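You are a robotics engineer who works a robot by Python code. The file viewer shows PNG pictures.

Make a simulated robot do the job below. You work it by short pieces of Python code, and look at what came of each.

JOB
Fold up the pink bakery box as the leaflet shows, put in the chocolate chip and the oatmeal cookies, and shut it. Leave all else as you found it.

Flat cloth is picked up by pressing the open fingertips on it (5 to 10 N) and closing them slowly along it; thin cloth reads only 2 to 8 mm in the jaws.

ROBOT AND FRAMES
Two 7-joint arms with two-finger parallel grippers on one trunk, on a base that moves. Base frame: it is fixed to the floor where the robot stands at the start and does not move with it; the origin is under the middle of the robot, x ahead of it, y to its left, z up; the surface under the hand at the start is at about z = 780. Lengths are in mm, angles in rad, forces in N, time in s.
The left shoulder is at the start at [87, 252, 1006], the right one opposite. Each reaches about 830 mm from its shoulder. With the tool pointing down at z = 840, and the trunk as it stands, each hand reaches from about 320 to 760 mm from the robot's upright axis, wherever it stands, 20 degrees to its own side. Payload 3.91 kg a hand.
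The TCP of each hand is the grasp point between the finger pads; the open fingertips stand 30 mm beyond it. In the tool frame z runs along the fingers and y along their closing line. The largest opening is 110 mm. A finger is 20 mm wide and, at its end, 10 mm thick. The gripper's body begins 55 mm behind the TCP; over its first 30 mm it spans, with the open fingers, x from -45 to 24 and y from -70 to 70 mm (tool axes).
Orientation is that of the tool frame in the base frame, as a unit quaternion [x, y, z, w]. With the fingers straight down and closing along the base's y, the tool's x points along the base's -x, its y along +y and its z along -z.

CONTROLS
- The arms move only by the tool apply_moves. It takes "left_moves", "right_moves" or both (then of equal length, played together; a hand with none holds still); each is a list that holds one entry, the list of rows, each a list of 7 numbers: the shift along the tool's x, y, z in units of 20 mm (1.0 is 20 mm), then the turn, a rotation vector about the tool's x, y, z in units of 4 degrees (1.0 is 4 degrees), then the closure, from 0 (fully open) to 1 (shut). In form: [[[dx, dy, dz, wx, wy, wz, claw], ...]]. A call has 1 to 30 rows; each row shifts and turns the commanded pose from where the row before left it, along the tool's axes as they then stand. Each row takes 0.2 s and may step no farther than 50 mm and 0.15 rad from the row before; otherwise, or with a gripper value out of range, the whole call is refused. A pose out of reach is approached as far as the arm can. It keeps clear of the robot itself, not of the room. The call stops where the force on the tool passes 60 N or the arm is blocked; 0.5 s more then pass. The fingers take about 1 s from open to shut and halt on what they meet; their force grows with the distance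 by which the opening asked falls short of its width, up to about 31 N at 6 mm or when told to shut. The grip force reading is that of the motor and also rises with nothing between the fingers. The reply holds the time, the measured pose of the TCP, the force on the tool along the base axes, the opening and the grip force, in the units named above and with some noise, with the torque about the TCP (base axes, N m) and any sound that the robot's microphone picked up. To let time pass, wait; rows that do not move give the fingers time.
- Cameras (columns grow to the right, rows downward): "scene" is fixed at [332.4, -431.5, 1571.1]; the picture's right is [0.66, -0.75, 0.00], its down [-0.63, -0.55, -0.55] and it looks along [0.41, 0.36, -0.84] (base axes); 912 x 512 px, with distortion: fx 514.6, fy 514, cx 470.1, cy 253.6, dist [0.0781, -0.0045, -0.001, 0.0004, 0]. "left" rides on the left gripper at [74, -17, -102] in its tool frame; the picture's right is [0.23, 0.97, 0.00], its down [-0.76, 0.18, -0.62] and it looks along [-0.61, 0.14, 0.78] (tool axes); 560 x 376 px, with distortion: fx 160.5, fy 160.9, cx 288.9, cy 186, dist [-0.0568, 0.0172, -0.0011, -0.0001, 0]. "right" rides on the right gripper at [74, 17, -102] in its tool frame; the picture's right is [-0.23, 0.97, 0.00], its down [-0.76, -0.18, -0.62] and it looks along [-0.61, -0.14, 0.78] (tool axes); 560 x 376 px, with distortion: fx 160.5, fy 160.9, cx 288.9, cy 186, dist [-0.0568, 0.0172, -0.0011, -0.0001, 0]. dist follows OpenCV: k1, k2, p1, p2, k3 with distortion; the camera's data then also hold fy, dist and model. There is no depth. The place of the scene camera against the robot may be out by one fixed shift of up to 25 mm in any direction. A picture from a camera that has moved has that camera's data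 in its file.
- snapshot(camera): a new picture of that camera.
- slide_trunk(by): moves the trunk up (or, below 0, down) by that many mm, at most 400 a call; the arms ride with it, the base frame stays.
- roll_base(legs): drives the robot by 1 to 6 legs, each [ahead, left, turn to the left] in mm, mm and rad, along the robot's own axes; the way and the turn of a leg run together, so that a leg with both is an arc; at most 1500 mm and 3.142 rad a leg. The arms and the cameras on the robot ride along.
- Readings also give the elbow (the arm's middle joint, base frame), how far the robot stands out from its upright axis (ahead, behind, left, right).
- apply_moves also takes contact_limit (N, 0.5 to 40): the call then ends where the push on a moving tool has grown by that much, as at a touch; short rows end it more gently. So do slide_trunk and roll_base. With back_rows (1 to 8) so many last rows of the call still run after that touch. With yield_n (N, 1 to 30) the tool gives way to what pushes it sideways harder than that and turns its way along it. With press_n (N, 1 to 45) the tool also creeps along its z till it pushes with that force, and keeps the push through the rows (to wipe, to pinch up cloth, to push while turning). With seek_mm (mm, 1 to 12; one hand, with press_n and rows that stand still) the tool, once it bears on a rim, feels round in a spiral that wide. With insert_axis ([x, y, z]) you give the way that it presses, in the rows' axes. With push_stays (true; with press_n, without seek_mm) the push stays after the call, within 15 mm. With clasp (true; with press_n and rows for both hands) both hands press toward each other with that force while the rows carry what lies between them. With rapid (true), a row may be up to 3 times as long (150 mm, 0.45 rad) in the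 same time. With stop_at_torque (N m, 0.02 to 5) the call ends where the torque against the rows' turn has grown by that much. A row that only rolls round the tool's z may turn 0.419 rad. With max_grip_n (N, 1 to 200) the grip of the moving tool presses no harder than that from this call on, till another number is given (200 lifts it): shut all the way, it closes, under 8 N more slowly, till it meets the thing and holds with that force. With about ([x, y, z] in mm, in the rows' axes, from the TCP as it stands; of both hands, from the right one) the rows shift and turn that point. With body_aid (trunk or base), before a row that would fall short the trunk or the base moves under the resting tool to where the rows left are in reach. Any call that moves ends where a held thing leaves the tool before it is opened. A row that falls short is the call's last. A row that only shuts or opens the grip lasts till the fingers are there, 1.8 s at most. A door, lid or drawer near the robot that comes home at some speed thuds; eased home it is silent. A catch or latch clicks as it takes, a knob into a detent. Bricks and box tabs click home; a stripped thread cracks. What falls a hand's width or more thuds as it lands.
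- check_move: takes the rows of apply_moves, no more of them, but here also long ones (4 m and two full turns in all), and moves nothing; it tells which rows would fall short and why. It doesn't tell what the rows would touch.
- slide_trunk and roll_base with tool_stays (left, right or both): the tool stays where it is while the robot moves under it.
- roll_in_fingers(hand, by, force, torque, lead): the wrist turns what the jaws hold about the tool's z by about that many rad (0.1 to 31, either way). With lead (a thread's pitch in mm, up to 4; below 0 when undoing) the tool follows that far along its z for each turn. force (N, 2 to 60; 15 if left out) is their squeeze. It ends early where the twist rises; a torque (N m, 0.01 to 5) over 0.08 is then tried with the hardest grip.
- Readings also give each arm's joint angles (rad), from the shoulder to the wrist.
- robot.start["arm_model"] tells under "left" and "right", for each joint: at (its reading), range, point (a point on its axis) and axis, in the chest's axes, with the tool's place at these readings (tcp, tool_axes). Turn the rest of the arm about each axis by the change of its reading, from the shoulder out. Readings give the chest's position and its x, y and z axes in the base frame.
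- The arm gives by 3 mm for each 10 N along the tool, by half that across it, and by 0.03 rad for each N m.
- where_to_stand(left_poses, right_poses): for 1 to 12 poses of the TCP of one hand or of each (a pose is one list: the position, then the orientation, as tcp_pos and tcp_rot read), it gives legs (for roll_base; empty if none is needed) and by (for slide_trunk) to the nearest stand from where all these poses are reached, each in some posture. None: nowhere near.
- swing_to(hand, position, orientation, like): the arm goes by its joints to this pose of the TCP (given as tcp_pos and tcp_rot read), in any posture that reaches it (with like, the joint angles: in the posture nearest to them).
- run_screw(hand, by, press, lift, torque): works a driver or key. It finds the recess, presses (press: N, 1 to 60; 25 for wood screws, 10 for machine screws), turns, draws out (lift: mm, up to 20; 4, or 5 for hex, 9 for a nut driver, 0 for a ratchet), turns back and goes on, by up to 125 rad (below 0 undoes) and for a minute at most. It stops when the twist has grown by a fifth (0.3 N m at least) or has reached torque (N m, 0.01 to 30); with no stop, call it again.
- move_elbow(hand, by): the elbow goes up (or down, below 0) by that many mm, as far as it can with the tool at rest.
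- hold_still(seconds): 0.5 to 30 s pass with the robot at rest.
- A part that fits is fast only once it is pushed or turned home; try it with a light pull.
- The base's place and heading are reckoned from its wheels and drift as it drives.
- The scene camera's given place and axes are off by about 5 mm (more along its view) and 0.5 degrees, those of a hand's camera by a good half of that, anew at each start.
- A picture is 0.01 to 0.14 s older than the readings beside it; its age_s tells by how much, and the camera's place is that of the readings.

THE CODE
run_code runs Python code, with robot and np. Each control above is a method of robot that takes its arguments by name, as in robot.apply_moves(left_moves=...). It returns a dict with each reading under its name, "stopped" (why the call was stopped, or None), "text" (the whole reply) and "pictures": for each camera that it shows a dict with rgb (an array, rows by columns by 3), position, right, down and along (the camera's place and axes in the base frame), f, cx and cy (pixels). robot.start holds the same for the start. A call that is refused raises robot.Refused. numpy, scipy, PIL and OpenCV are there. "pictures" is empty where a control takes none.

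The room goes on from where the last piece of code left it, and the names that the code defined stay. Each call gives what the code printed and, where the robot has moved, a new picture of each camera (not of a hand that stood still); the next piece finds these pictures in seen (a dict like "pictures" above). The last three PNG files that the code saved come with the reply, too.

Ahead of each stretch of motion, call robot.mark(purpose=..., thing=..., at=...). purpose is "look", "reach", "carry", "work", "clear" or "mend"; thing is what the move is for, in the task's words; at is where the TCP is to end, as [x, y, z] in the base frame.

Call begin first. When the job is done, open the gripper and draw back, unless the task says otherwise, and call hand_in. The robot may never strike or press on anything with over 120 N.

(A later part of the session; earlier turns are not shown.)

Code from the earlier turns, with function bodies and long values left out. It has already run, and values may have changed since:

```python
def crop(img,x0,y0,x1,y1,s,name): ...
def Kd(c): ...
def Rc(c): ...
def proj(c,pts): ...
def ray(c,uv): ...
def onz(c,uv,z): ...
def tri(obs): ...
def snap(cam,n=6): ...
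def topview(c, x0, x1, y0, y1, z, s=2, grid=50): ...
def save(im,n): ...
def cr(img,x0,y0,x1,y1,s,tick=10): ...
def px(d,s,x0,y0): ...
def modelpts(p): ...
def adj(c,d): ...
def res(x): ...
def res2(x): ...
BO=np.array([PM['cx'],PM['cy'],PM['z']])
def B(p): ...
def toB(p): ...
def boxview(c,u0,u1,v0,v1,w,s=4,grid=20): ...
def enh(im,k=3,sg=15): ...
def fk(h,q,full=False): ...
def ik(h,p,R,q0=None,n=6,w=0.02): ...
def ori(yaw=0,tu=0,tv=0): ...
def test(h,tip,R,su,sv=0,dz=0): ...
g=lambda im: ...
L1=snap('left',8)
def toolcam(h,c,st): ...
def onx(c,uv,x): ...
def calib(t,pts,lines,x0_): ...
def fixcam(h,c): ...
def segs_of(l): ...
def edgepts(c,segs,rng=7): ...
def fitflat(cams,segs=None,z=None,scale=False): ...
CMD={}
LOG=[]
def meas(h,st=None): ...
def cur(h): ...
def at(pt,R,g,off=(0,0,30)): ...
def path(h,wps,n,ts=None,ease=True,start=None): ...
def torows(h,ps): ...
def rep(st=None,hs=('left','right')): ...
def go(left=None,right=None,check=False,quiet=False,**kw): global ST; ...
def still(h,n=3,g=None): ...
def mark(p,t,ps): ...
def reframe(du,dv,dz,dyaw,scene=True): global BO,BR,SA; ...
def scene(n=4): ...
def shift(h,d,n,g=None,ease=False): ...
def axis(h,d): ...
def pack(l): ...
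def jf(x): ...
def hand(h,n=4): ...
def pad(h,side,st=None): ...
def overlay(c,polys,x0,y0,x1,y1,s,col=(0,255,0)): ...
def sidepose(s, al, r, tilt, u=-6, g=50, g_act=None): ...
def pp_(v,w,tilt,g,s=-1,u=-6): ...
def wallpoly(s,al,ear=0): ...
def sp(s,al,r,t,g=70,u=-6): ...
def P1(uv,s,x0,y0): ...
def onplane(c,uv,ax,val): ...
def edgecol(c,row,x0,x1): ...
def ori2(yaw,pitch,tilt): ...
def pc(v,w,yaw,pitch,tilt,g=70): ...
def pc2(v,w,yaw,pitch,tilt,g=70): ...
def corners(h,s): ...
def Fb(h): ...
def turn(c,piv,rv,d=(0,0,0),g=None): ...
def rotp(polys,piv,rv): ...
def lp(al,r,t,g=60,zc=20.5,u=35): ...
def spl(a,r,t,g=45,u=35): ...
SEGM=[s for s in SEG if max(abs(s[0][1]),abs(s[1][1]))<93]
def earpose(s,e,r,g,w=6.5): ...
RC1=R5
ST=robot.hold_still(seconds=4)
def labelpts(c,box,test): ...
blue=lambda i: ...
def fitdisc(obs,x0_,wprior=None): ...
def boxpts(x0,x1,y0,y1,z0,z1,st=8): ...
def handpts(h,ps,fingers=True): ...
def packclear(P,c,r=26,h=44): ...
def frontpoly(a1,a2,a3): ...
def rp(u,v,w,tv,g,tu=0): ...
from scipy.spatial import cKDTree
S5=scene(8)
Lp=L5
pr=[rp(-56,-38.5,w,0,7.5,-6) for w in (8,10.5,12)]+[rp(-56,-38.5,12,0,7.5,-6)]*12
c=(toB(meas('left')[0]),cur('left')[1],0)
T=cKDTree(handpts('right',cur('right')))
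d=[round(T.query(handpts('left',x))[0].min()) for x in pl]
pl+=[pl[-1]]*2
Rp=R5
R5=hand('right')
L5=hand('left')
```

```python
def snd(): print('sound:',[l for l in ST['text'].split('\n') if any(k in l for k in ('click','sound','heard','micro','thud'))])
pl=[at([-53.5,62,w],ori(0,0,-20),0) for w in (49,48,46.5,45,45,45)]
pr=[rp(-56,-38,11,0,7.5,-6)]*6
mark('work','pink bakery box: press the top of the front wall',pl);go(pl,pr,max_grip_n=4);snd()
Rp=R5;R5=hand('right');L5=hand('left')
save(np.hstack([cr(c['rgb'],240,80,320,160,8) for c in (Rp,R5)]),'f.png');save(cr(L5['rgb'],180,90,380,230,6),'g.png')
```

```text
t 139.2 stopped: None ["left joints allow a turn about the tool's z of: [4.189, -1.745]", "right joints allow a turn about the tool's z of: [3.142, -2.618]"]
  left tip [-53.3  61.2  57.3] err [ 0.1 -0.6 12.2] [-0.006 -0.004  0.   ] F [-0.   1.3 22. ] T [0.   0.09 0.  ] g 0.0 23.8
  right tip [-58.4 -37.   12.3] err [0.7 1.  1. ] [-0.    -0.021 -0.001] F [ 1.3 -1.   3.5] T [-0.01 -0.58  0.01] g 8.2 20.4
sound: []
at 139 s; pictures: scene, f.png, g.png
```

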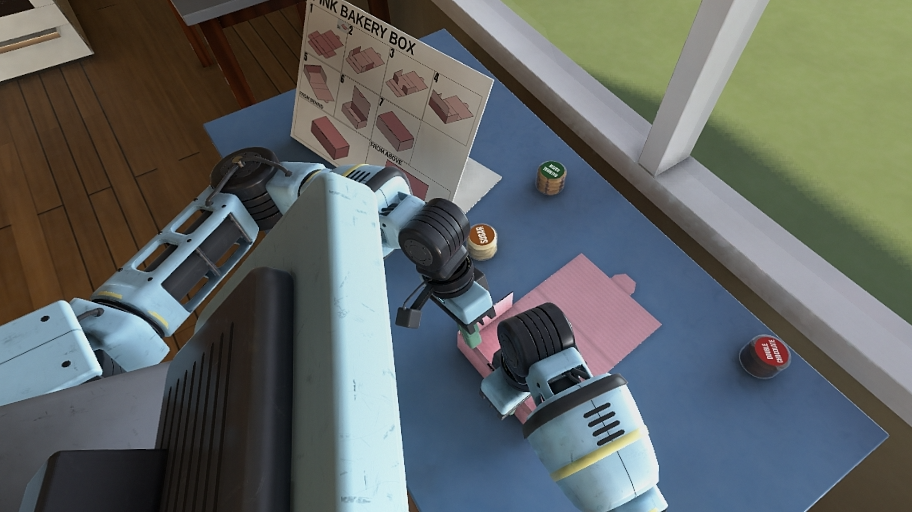

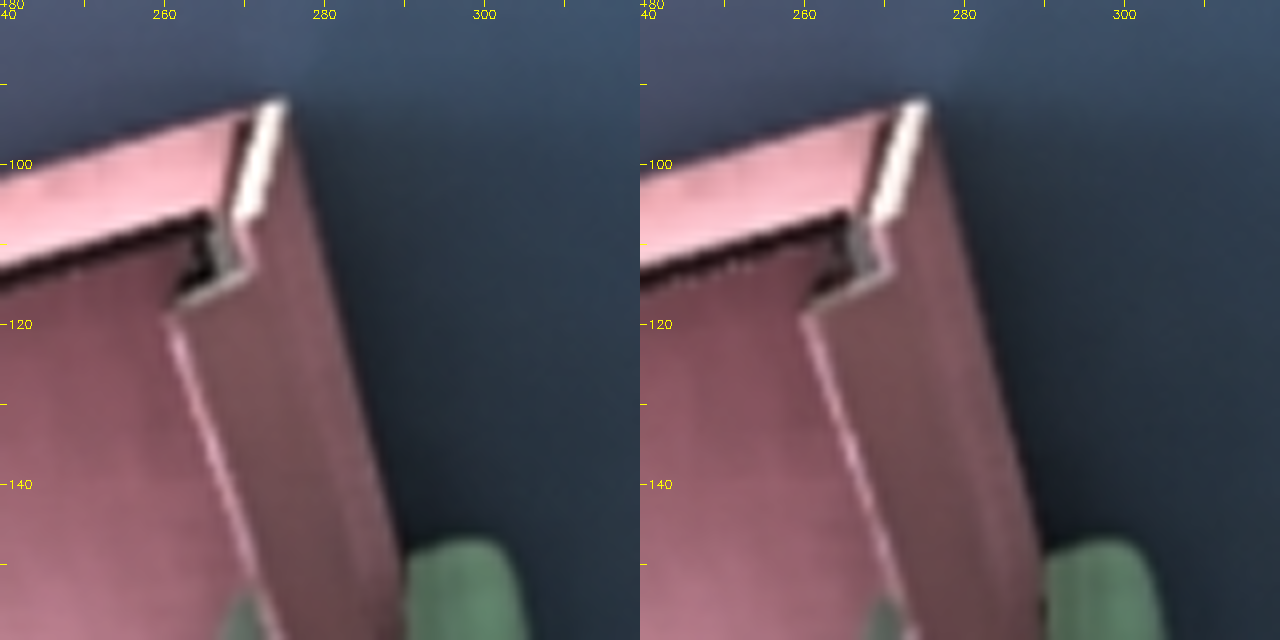

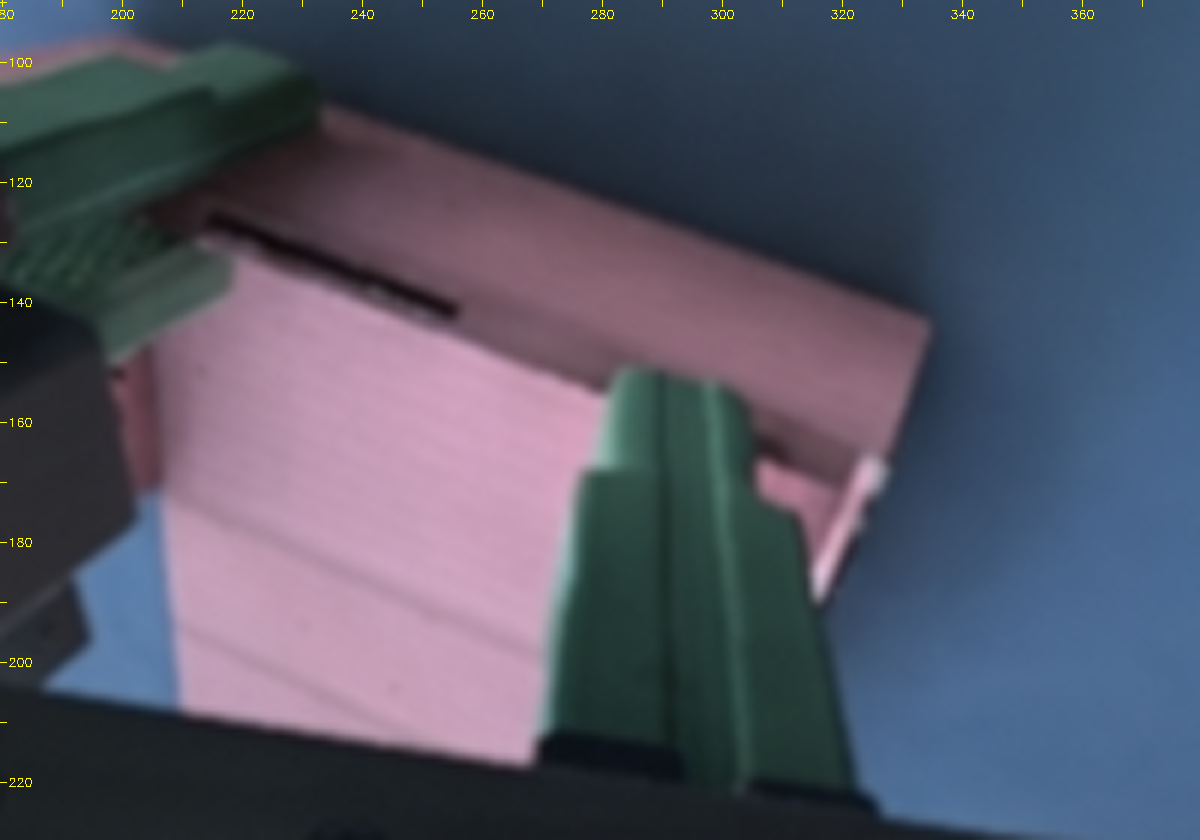

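```python
print(ST['text'])
a=enh(boxview(fixcam('left',L1),-185,-45,10,105,0,8,5),2,25);b=enh(boxview(RC1,-185,-45,-105,-10,0,8,5),2,25)
save(np.hstack([a,b]),'f.png')
```

```text
clock: 139.2
left_tcp_pos: [586.2, -209.7, 867.1]
left_tcp_rot: [0.085, 0.981, -0.176, -0.013]
left_force: [0.2, 1.3, 22.0]
left_mean force: [-0.5, 1.84, 23.06]
left_ft_torque: [0.02, 0.09, 0.0]
left_gripper_width: 0.0
left_grasp_force: 23.8
left_joint angles: [2.075, 0.586, -1.311, 1.834, 1.648, -1.452, 1.225]
left_elbow: [516.0, 146.1, 980.6]
right_tcp_pos: [565.1, -316.3, 823.9]
right_tcp_rot: [-0.643, 0.765, 0.032, -0.027]
right_force: [1.1, -1.2, 3.5]
right_mean force: [0.88, -0.54, 3.03]
right_ft_torque: [-0.11, -0.57, 0.01]
right_gripper_width: 8.2
right_grasp_force: 20.4
right_joint angles: [2.11, 0.314, -1.447, 1.639, 1.583, -1.695, -0.232]
right_elbow: [428.3, -588.2, 982.4]
left joints allow a turn about the tool's z of: [4.189, -1.745]
right joints allow a turn about the tool's z of: [3.142, -2.618]
trunk travel left (down, up): [-264.0, 250.0]
robot x, y, heading: [76.8, -196.9, -0.164]
stands out: [565.0, 321.0, 481.0, 390.0]
chest position: [142.5, -209.7, 1017.0]
chest axes: [[0.8052, -0.1312, -0.5783], [0.1609, 0.987, 0.0001], [0.5707, -0.0931, 0.8158]]
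at 139 s; pictures: f.png
```

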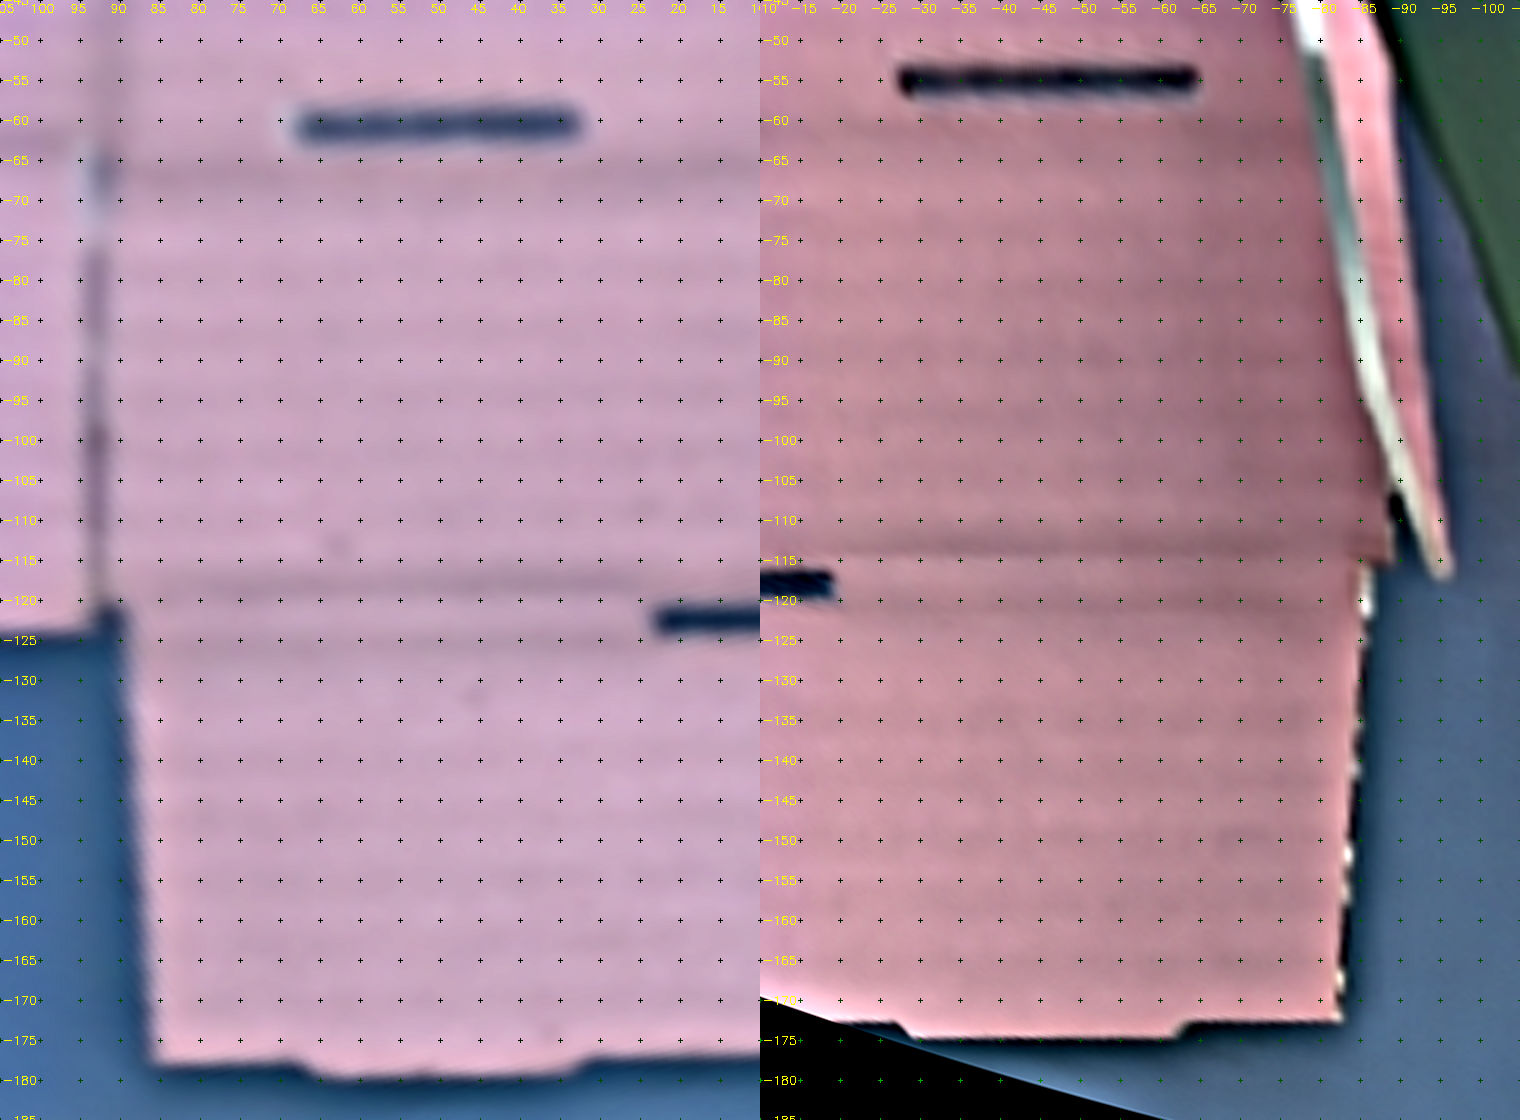

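```python
c=cur('right')
pl=[at([-53.5,62,w],ori(0,0,-20),0) for w in (49,53,54,54,54,53,51,49,47,45,45,45)]
pr=[(c[0],c[1],g) for g in [7.5]+[10.6]*11]
mark('work','pink bakery box: press the top of the front wall',pl);go(pl,pr,max_grip_n=200);snd()
Rp=R5;R5=hand('right');L5=hand('left')
save(np.hstack([cr(c['rgb'],240,80,320,160,8) for c in (Rp,R5)]),'f.png');save(cr(L5['rgb'],180,90,380,230,6),'g.png')
```

```text
t 142.2 stopped: None ["left joints allow a turn about the tool's z of: [4.189, -1.745]", "right joints allow a turn about the tool's z of: [3.142, -2.618]", 'heard: click, click']
  left tip [-52.2  62.5  55.1] err [ 1.3  0.6 10.1] [-0.004 -0.    -0.001] F [ 0.2  1.2 18.1] T [-0.02  0.05  0.04] g 0.0 24.1
  right tip [-60.5 -38.4  11.2] err [-0.8 -0.3 -0.1] [-0.003 -0.003 -0.002] F [-2.2 -0.5 -0.3] T [-0.01 -0.03 -0.04] g 10.3 0.4
sound: ['heard: click, click']
at 142 s; pictures: scene, f.png, g.png
```

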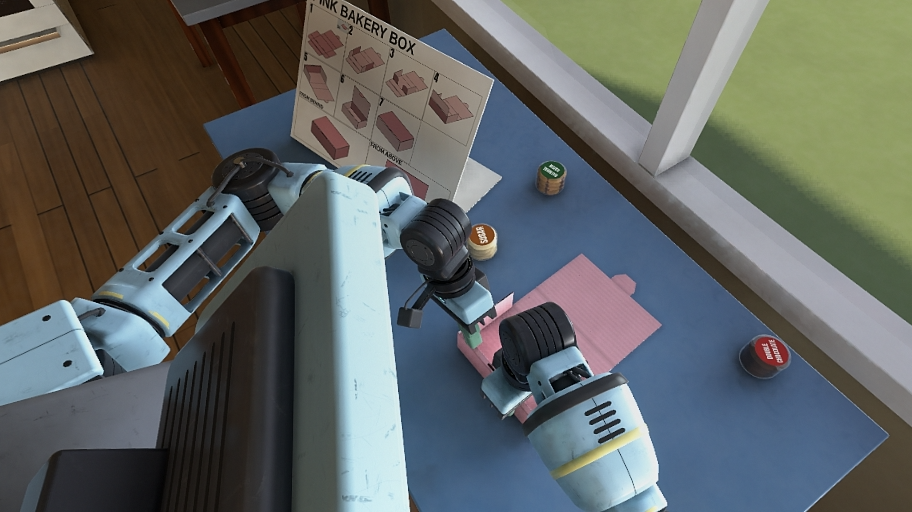

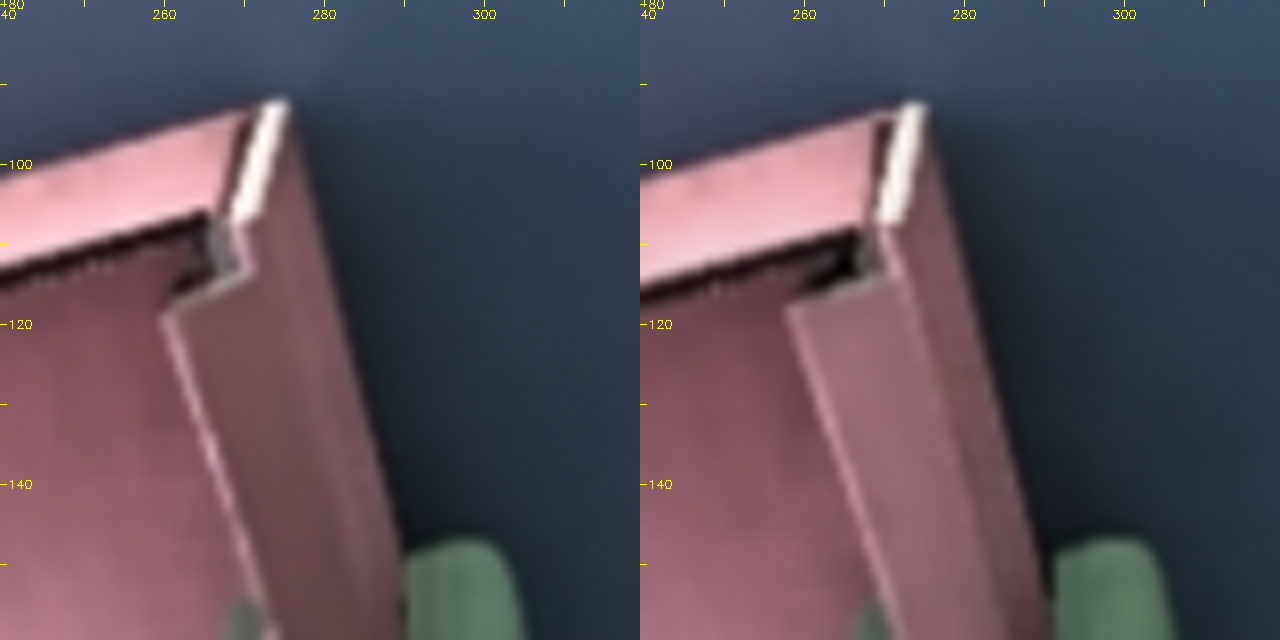

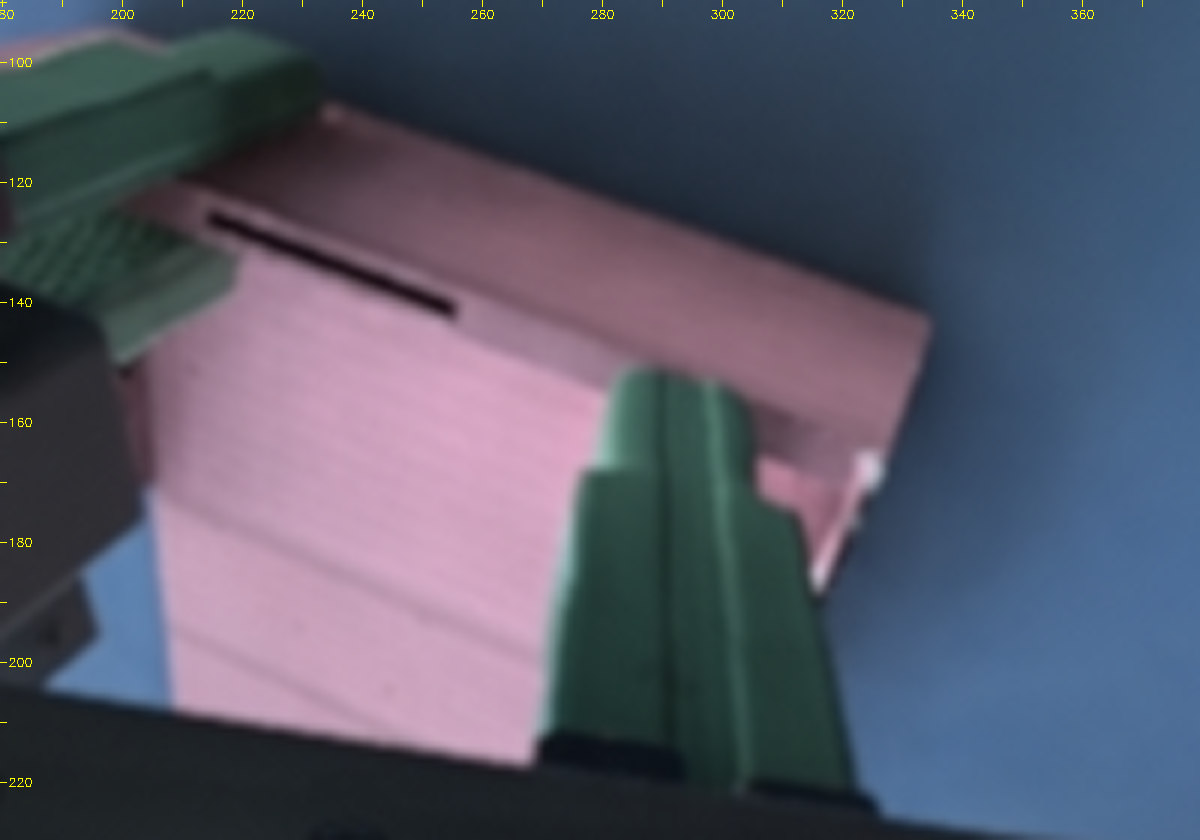

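```python
_hp=handpts
def handpts(h,ps,fingers=True): return np.vstack([_hp(h,ps,fingers),ps[0]+boxpts(-64,-45,-22,22,-135,-92)@ps[1].T])
def fpts(ps,s):
    p,R,g=ps;return p+np.vstack([boxpts(-10,10,g/2,g/2+10,5,30,2)*[1,s,1],boxpts(-10,10,g/2,g/2+15,-55,5,2.5)*[1,s,1]])@R.T
def gap(pl,pr): return [round(cKDTree(handpts('left',a)).query(handpts('right',b))[0].min()) for a,b in zip(pl,pr)]
SEGB=[s for s in SEGM if min(s[0][0],s[1][0])>55]
x=fitflat([scene()],SEGB,z=BO[2])
H4=np.array([59.3,0,-0.75])
def dirs(a): a=np.radians(a);return np.array([np.cos(a),0,np.sin(a)]),np.array([-np.sin(a),0,np.cos(a)])
def raisepose(a,r4,g=60):
    d,n=dirs(a);f=np.clip((a-12)/73,0,1)
    R=ori(90*f,20*(1-f),45)
    ps=at(H4+r4*d+[0,-91,0],R,g,(0,-g/2,3))
    for k in range(12):
        P=fpts(ps,-1);P=P[P[:,1]>-91];e=((P-H4)@n).max()+.75
        ps=(ps[0]-e*n,R,g)
    return ps
for a in (14,25,40,55,70,88):
    ps=raisepose(a,130+22*(a-14)/74);d,n=dirs(a);U=fpts(ps,1);U=U[U[:,1]>-92];Bd=handpts('right',ps,False);Bd2=Bd[(Bd[:,1]>-94)&((Bd-H4)@d<172)];Lw=fpts(ps,-1);Lw=Lw[Lw[:,1]>-91]
    print(a,(ps[0]+ps[1]@[0,-30,30]).round(0),'upper',((U-H4)@n).min().round(0),'body',((Bd2-H4)@n).min().round(0) if len(Bd2) else None,Bd[:,2].min().round(0),'r',((Lw-H4)@d).min().round(0),((Lw-H4)@d).max().round(0))
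CMD['right']=(meas('right')[0],CMD['right'][1])
c=cur('right');P0=raisepose(11,130)
pr=[(c[0]+[1,0,0],c[1],20),(c[0]+[2,0,1],c[1],32),(c[0]+[3,-2,6],c[1],34)]
pr+=path('right',[at([-52,-62,68],ori(82,0,4),36),at([40,-115,85],ori(45,10,25),50),(P0[0]+[0,-32,4],P0[1],60)],19,start=pr[-1],ts=[5,11,19])
c=cur('left')
pl=[c,(c[0]+[0,0,5],c[1],0),(c[0]+[0,0,11],c[1],0),(c[0]+[0,0,19],c[1],0)]
pl+=path('left',[at([-38,80,72],ori(0,0,-12),14),at([-24,90,60],ori(0,0,-2),26),at([-24,90.5,5],ori(0,0,0),22)],16,start=pl[-1],ts=[5,9,16])
pl+=[at([-24,90.5,3],ori(0,0,0),14),at([-24,90.5,2],ori(0,0,0),7)]
print(gap(pl,pr),[round(handpts('right',x)[:,2].min()) for x in pr]);go(pl,pr,check=True)
go(right=pr[::3]+[raisepose(a,130+22*(a-14)/74) for a in (14,25,40,55,70,88)],check=True)
```

```text
n [84] du dv dz dyaw sc off [-2.6243 -1.1868  0.     -0.0023  0.      0.4137] rms 0.49
14 [194. -72.  12.] upper 21.0 body 74.0 33.0 r 120.0 143.0
25 [188. -72.  36.] upper 21.0 body 76.0 59.0 r 122.0 143.0
40 [171. -72.  68.] upper 25.0 body 73.0 94.0 r 120.0 148.0
55 [147. -72.  95.] upper 34.0 body 89.0 121.0 r 120.0 154.0
70 [114. -72. 117.] upper 46.0 body None 133.0 r 122.0 160.0
88 [ 66. -72. 132.] upper 58.0 body None 142.0 r 126.0 165.0
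[2, 3, 4, 5, 7, 11, 17, 27, 37, 56, 71, 85, 96, 102, 110, 120, 126, 135, 140, 146, 152, 148] [9, 10, 14, 20, 29, 39, 49, 59, 67, 70, 73, 75, 75, 73, 67, 58, 47, 36, 24, 14, 6, 0]
every row is in reach
every row is in reach
at 142 s; pictures: scene
```

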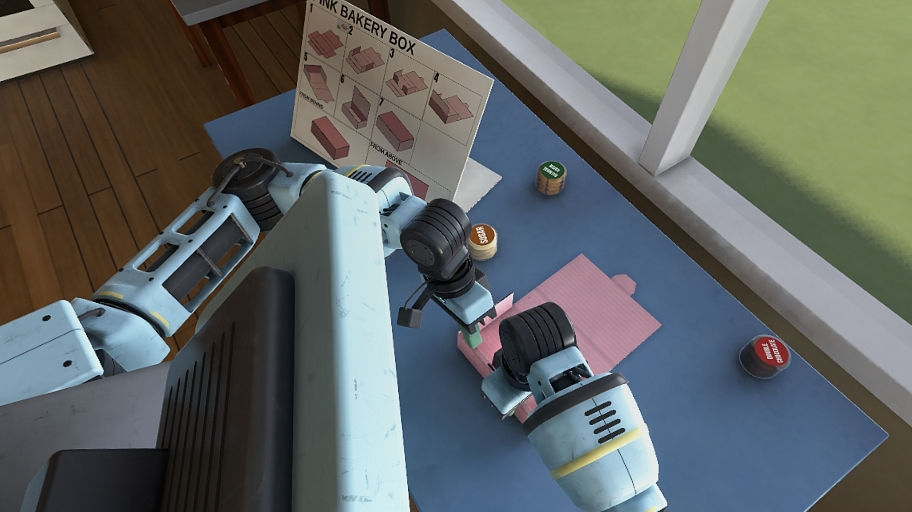

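```python
reframe(-2.0,-0.5,0,-0.002,scene=False)
c=cur('right');P0=raisepose(15.5,130)
pr=[(c[0]+[1,0,0],c[1],20),(c[0]+[2,-1,1],c[1],32),(c[0]+[3,-4,6],c[1],34)]
pr+=path('right',[at([-53,-62,68],ori(82,0,4),36),at([40,-118,88],ori(45,10,25),50),(P0[0]+[0,-32,0],P0[1],60)],19,start=pr[-1],ts=[5,11,19])
c=cur('left')
pl=[c,(c[0]+[0,0,5],c[1],0),(c[0]+[0,0,11],c[1],0),(c[0]+[0,1,19],c[1],0)]
pl+=path('left',[at([-38,80,72],ori(0,0,-12),14),at([-24,90,60],ori(0,0,-2),26),at([-24,91,6],ori(0,0,0),22)],16,start=pl[-1],ts=[5,9,16])
pl+=[at([-24,91,4],ori(0,0,0),16),at([-24,91,3],ori(0,0,0),12)]
mark('reach','pink bakery box: lid',pr);go(pl,pr);snd()
def boxpoly():
    return [[(-60.3,-90,0),(-60.3,90,0),(-60.3,90,53),(-60.3,-90,53),(-60.3,-90,0)],[(-52,-87,53),(-52,87,53)],[(-54,90,53),(57,90,53),(57,90,0)],[(-54,-90,53),(57,-90,53),(57,-90,0),(-54,-90,0)]]
L5=hand('left');save(overlay(L5,boxpoly(),100,30,380,230,5),'f.png');S5=scene();save(overlay(S5,boxpoly(),440,290,620,450,6),'g.png');fitflat([S5],SEGB,z=BO[2])
```

```text
Traceback (most recent call last):
  File "code74", line 10, in <module>
    mark('reach','pink bakery box: lid',pr);go(pl,pr);snd()
                                            ~~^^^^^^^
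  File "code11", line 38, in go
    ST=robot.apply_moves(**a,**kw);LOG.append(ST)
Refused: row 11 steps farther than a row can; nothing moved
at 142 s; pictures: scene
```

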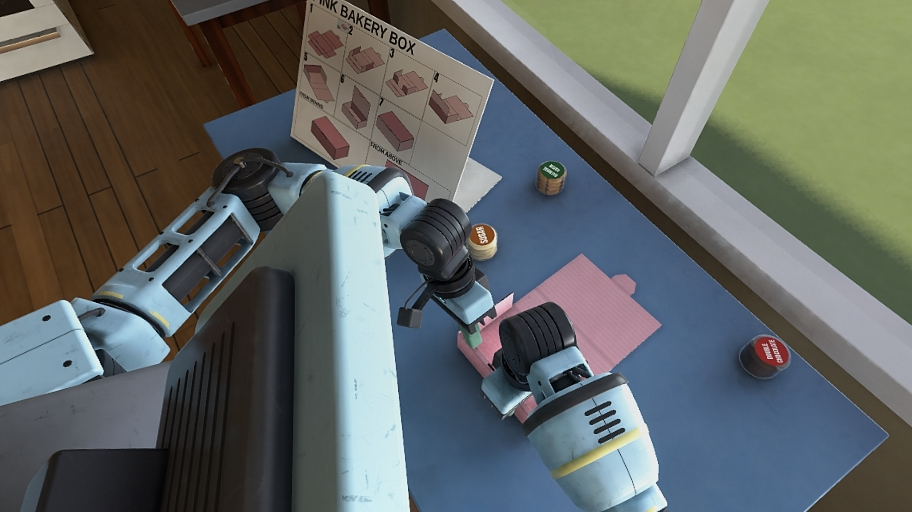

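```python
def steps(h,ps):
    r=np.array(torows(h,ps)[0][0]);return round(np.linalg.norm(r[:,:3],axis=1).max()*20,1),round(np.radians(np.linalg.norm(r[:,3:6],axis=1).max()*4),3)
pr=pr[:3]+path('right',[at([-53,-62,68],ori(82,0,4),36),at([40,-118,88],ori(45,10,25),50),(P0[0]+[0,-32,0],P0[1],60)],22,start=pr[2],ts=[4.5,11.5,19])
pl=pl[:4]+path('left',[at([-38,80,72],ori(0,0,-12),14),at([-24,90,60],ori(0,0,-2),26),at([-24,91,6],ori(0,0,0),22)],19,start=pl[3],ts=[5,9,16])+pl[-2:]
print(steps('right',pr),steps('left',pl))
mark('reach','pink bakery box: lid',pr);go(pl,pr);snd()
def boxpoly():
    return [[(-60.3,-90,0),(-60.3,90,0),(-60.3,90,53),(-60.3,-90,53),(-60.3,-90,0)],[(-52,-87,53),(-52,87,53)],[(-54,90,53),(57,90,53),(57,90,0)],[(-54,-90,53),(57,-90,53),(57,-90,0),(-54,-90,0)]]
L5=hand('left');save(overlay(L5,boxpoly(),100,30,380,230,5),'f.png');S5=scene();save(overlay(S5,boxpoly(),440,290,620,450,6),'g.png');fitflat([S5],SEGB,z=BO[2])
```

```text
(np.float64(23.6), np.float64(0.127)) (np.float64(8.1), np.float64(0.05))
t 147.7 stopped: None ["left joints allow a turn about the tool's z of: [4.189, -1.745]", "right joints allow a turn about the tool's z of: [2.618, -3.316]"]
  left tip [-24.1  90.7   4.8] err [-0.1 -0.3  1.8] [0.002 0.002 0.004] F [ 0.6 -0.2  0.4] T [-0.01 -0.    0.  ] g 12.0 0.0
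  right tip [187.9 -82.5  34.6] err [ 1.1  0.3 -1.2] [-0.003 -0.003  0.003] F [ 0.  -0.1 -0.1] T [ 0.   -0.01 -0.02] g 57.9 0.0
sound: []
n [72] du dv dz dyaw sc off [ 1.9752 -0.5933  0.     -0.0014  0.      0.3647] rms 0.27
at 148 s; pictures: scene, right, left, f.png, g.png
```

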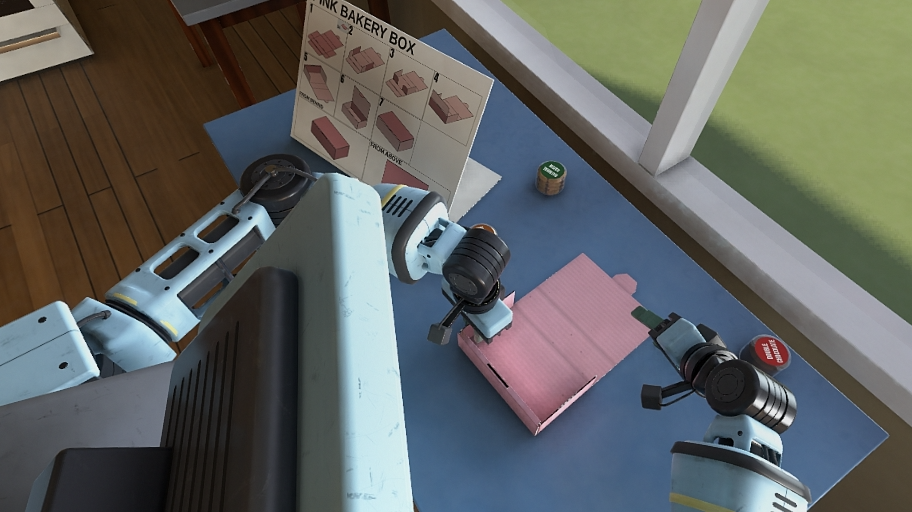

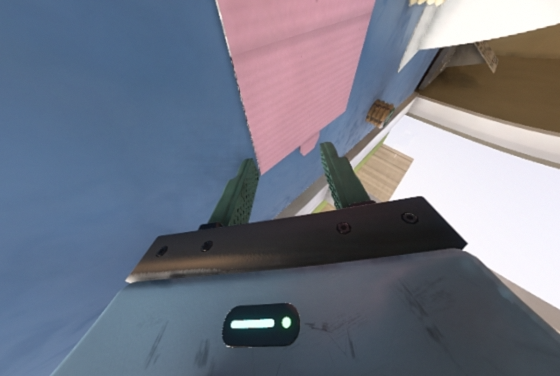

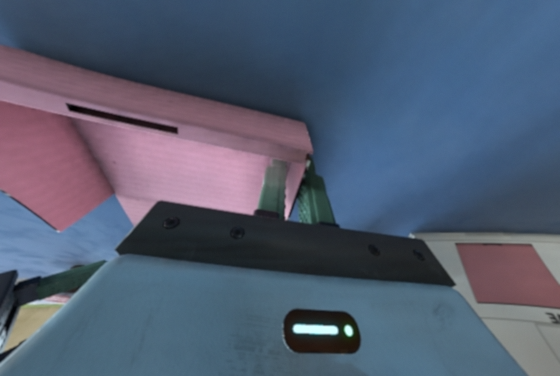

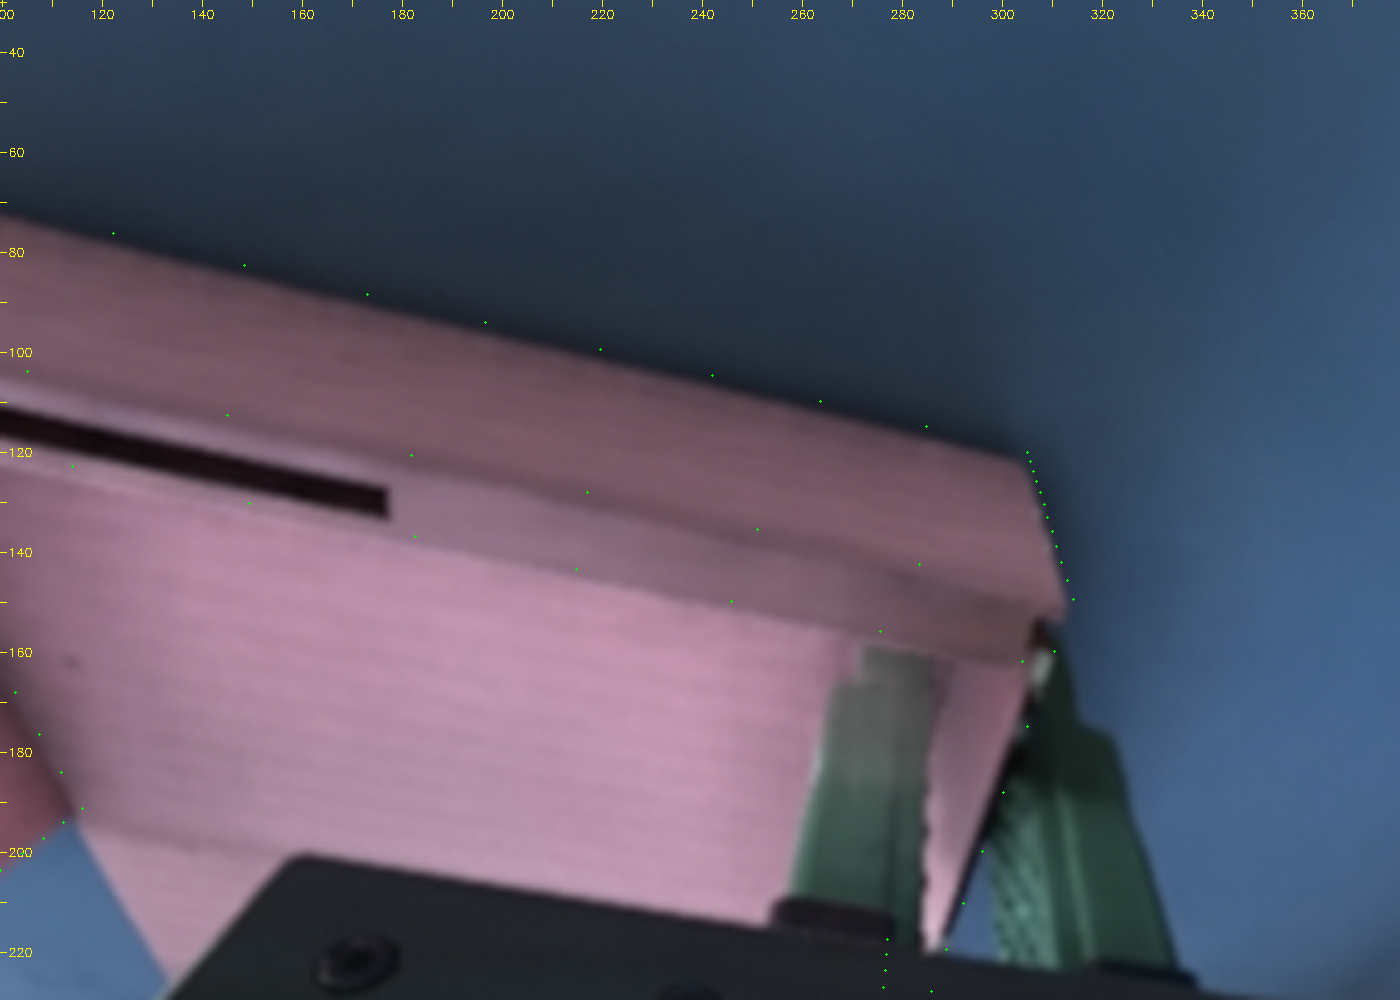

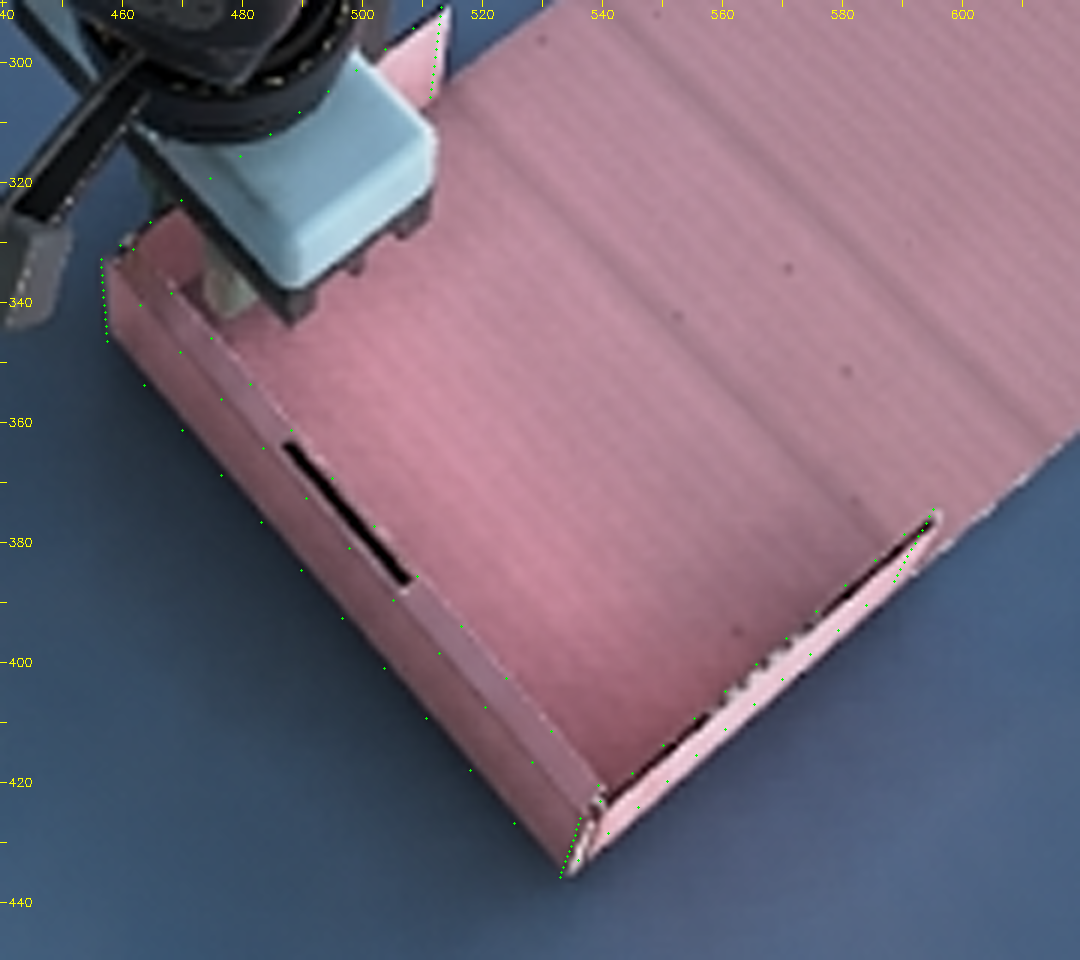

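```python
reframe(2.3,0,0,-0.001,scene=False)
CMD['left']=meas('left');CMD['right']=meas('right');c=cur('left');Rv=ori(0,0,0)
pl=[(np.array([c[0][0],90.7,30+w]),Rv,g) for w,g in ((2,12),(0,6),(-1,0),(-3,0),(-4.5,0),(-4.5,0))]
mark('reach','pink bakery box: hold the left wall',pl);go(left=pl,max_grip_n=3)
GL=(np.array([c[0][0],90.7,toB(meas('left')[0])[2]]),Rv,0)
pl=[pl[-1],pl[-1],(GL[0]+[0,0,-1],Rv,0)]+[turn(GL,[-60,0,-1],[0,-a,0],(0,0,a/20)) for a in (0.7,2.5,4.7,6.8,8.3,9)]
mark('work','pink bakery box: tip the box',pl);go(left=pl,max_grip_n=30);snd()
def lidpoly(a4,a5,a6):
    Y=np.array([0,1.,0]);h5=H4+54.2*dirs(a4)[0];h6=h5+114*dirs(a4+a5)[0];t=dirs(a4+a5+a6)[0]
    return [[H4+91*Y,h5+91*Y,h6+91*Y,h6-91*Y,h5-91*Y,H4-91*Y],[h5+91*Y,h5-91*Y],[h6+22.2*Y,h6+22.2*Y+10*t,h6+12.3*Y+27.5*t,h6-12.3*Y+27.5*t,h6-22.2*Y+10*t,h6-22.2*Y]]
R5=hand('right');save(overlay(R5,rotp(lidpoly(0,0,0),[-60,0,-1],[0,-9,0]),180,0,440,230,4),'f.png')
```

```text
t 149.2 stopped: None ["left joints allow a turn about the tool's z of: [4.189, -1.745]"]
  left tip [-26.2  91.    0.3] err [0.1 0.4 4.8] [-0.002 -0.004 -0.003] F [ 0.3  0.6 11.8] T [0.03 0.05 0.  ] g 1.7 5.1
  right tip [185.3 -82.4  34.7] err [-0.4 -0.1  0.1] [-0.002 -0.001  0.001] F [-0.2 -0.3  0.6] T [0.03 0.02 0.01] g 57.9 0.0
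t 151.3 stopped: None ["left joints allow a turn about the tool's z of: [4.189, -1.745]"]
  left tip [-27.1  90.9   6.5] err [-0.   0.2  0.5] [ 0.     0.    -0.006] F [-0.3 -0.1  2.4] T [ 0.02  0.03 -0.01] g 1.7 5.0
  right tip [185.6 -82.4  34.4] err [ 0.  -0.1 -0.2] [-0.002  0.001  0.002] F [-0.3  0.6  0.6] T [-0.01 -0.01  0.02] g 57.9 0.0
sound: []
at 151 s; pictures: scene, left, f.png
```

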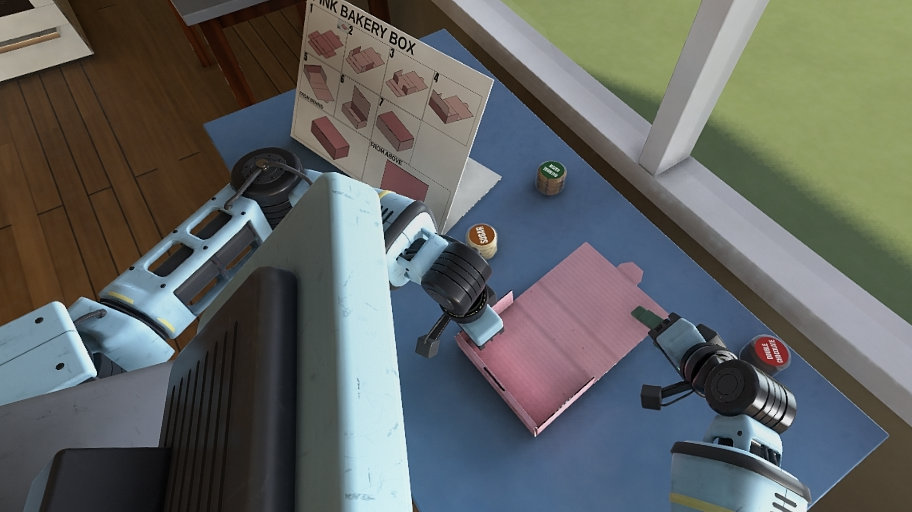

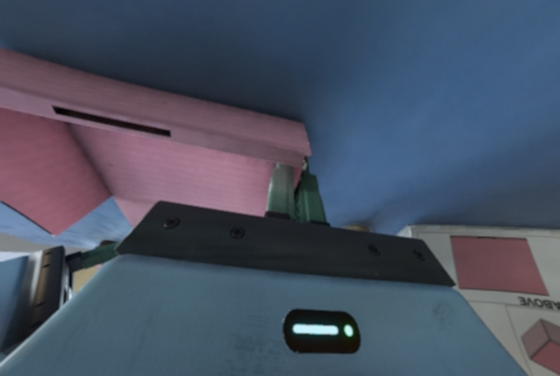

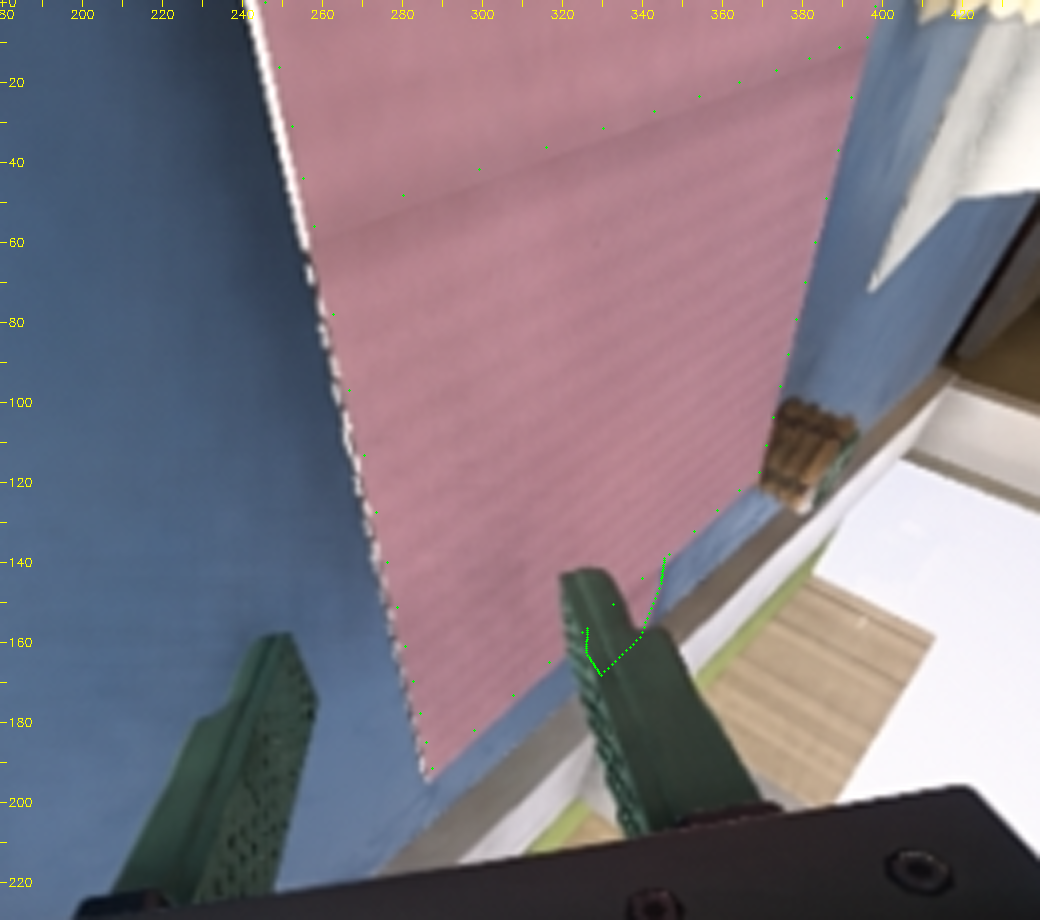

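```python
pr=path('right',[raisepose(16,130)],5);pl=still('left',5)
mark('reach','pink bakery box: lid',pr);go(pl,pr,max_grip_n=200)
A=[17,19,22,26,31,36,41,46,51,56,61,66,71,76,80,83,85]
pr=[raisepose(a,130+22*(a-14)/74) for a in A]
pl=[turn(GL,[-60,0,-1],[0,-a,0],(0,0,d)) for a,d in [(8,.3),(6,.2),(3.5,0),(1,-.5),(0,-2),(0,-4)]+[(0,-5.5)]*11]
print(steps('right',pr),gap(pl[-2:],pr[-2:]))
mark('work','pink bakery box: fold up the back wall',pr);go(pl,pr);snd()
R5=hand('right');save(overlay(R5,lidpoly(85,0,0)+boxpoly(),160,0,440,230,4),'f.png');S5=scene();save(overlay(S5,lidpoly(85,0,0)+boxpoly(),440,230,660,450,5),'g.png')
```

```text
t 152.8 stopped: None ["left joints allow a turn about the tool's z of: [4.189, -1.745]", "right joints allow a turn about the tool's z of: [2.618, -3.316]"]
  left tip [-27.1  91.1   6.4] err [-0.1  0.4  0.4] [-0.  0.  0.] F [0.6 1.2 1.9] T [0.01 0.07 0.02] g 1.7 4.8
  right tip [186.5 -49.7  38.2] err [0.3 1.1 1.4] [-0.001  0.002 -0.005] F [-0.3  0.2  0.2] T [-0.02  0.01 -0.02] g 57.9 0.2
(np.float64(13.6), np.float64(0.101)) [83, 86]
t 156.5 stopped: None ["left joints allow a turn about the tool's z of: [4.189, -1.745]", "right joints allow a turn about the tool's z of: [3.84, -2.269]"]
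  left tip [-26.2  90.1   1.4] err [ 0.2 -0.5  6.6] [-0.002 -0.002  0.001] F [-0.5  1.4 15.2] T [-0.    0.06  0.07] g 1.9 5.5
  right tip [ 44.8 -70.6 131.6] err [0.4 1.3 1. ] [ 0.001  0.001 -0.004] F [-0.1  0.5 -0.9] T [ 0.04 -0.   -0.02] g 57.9 0.4
sound: []
at 157 s; pictures: scene, right, left, f.png, g.png
```

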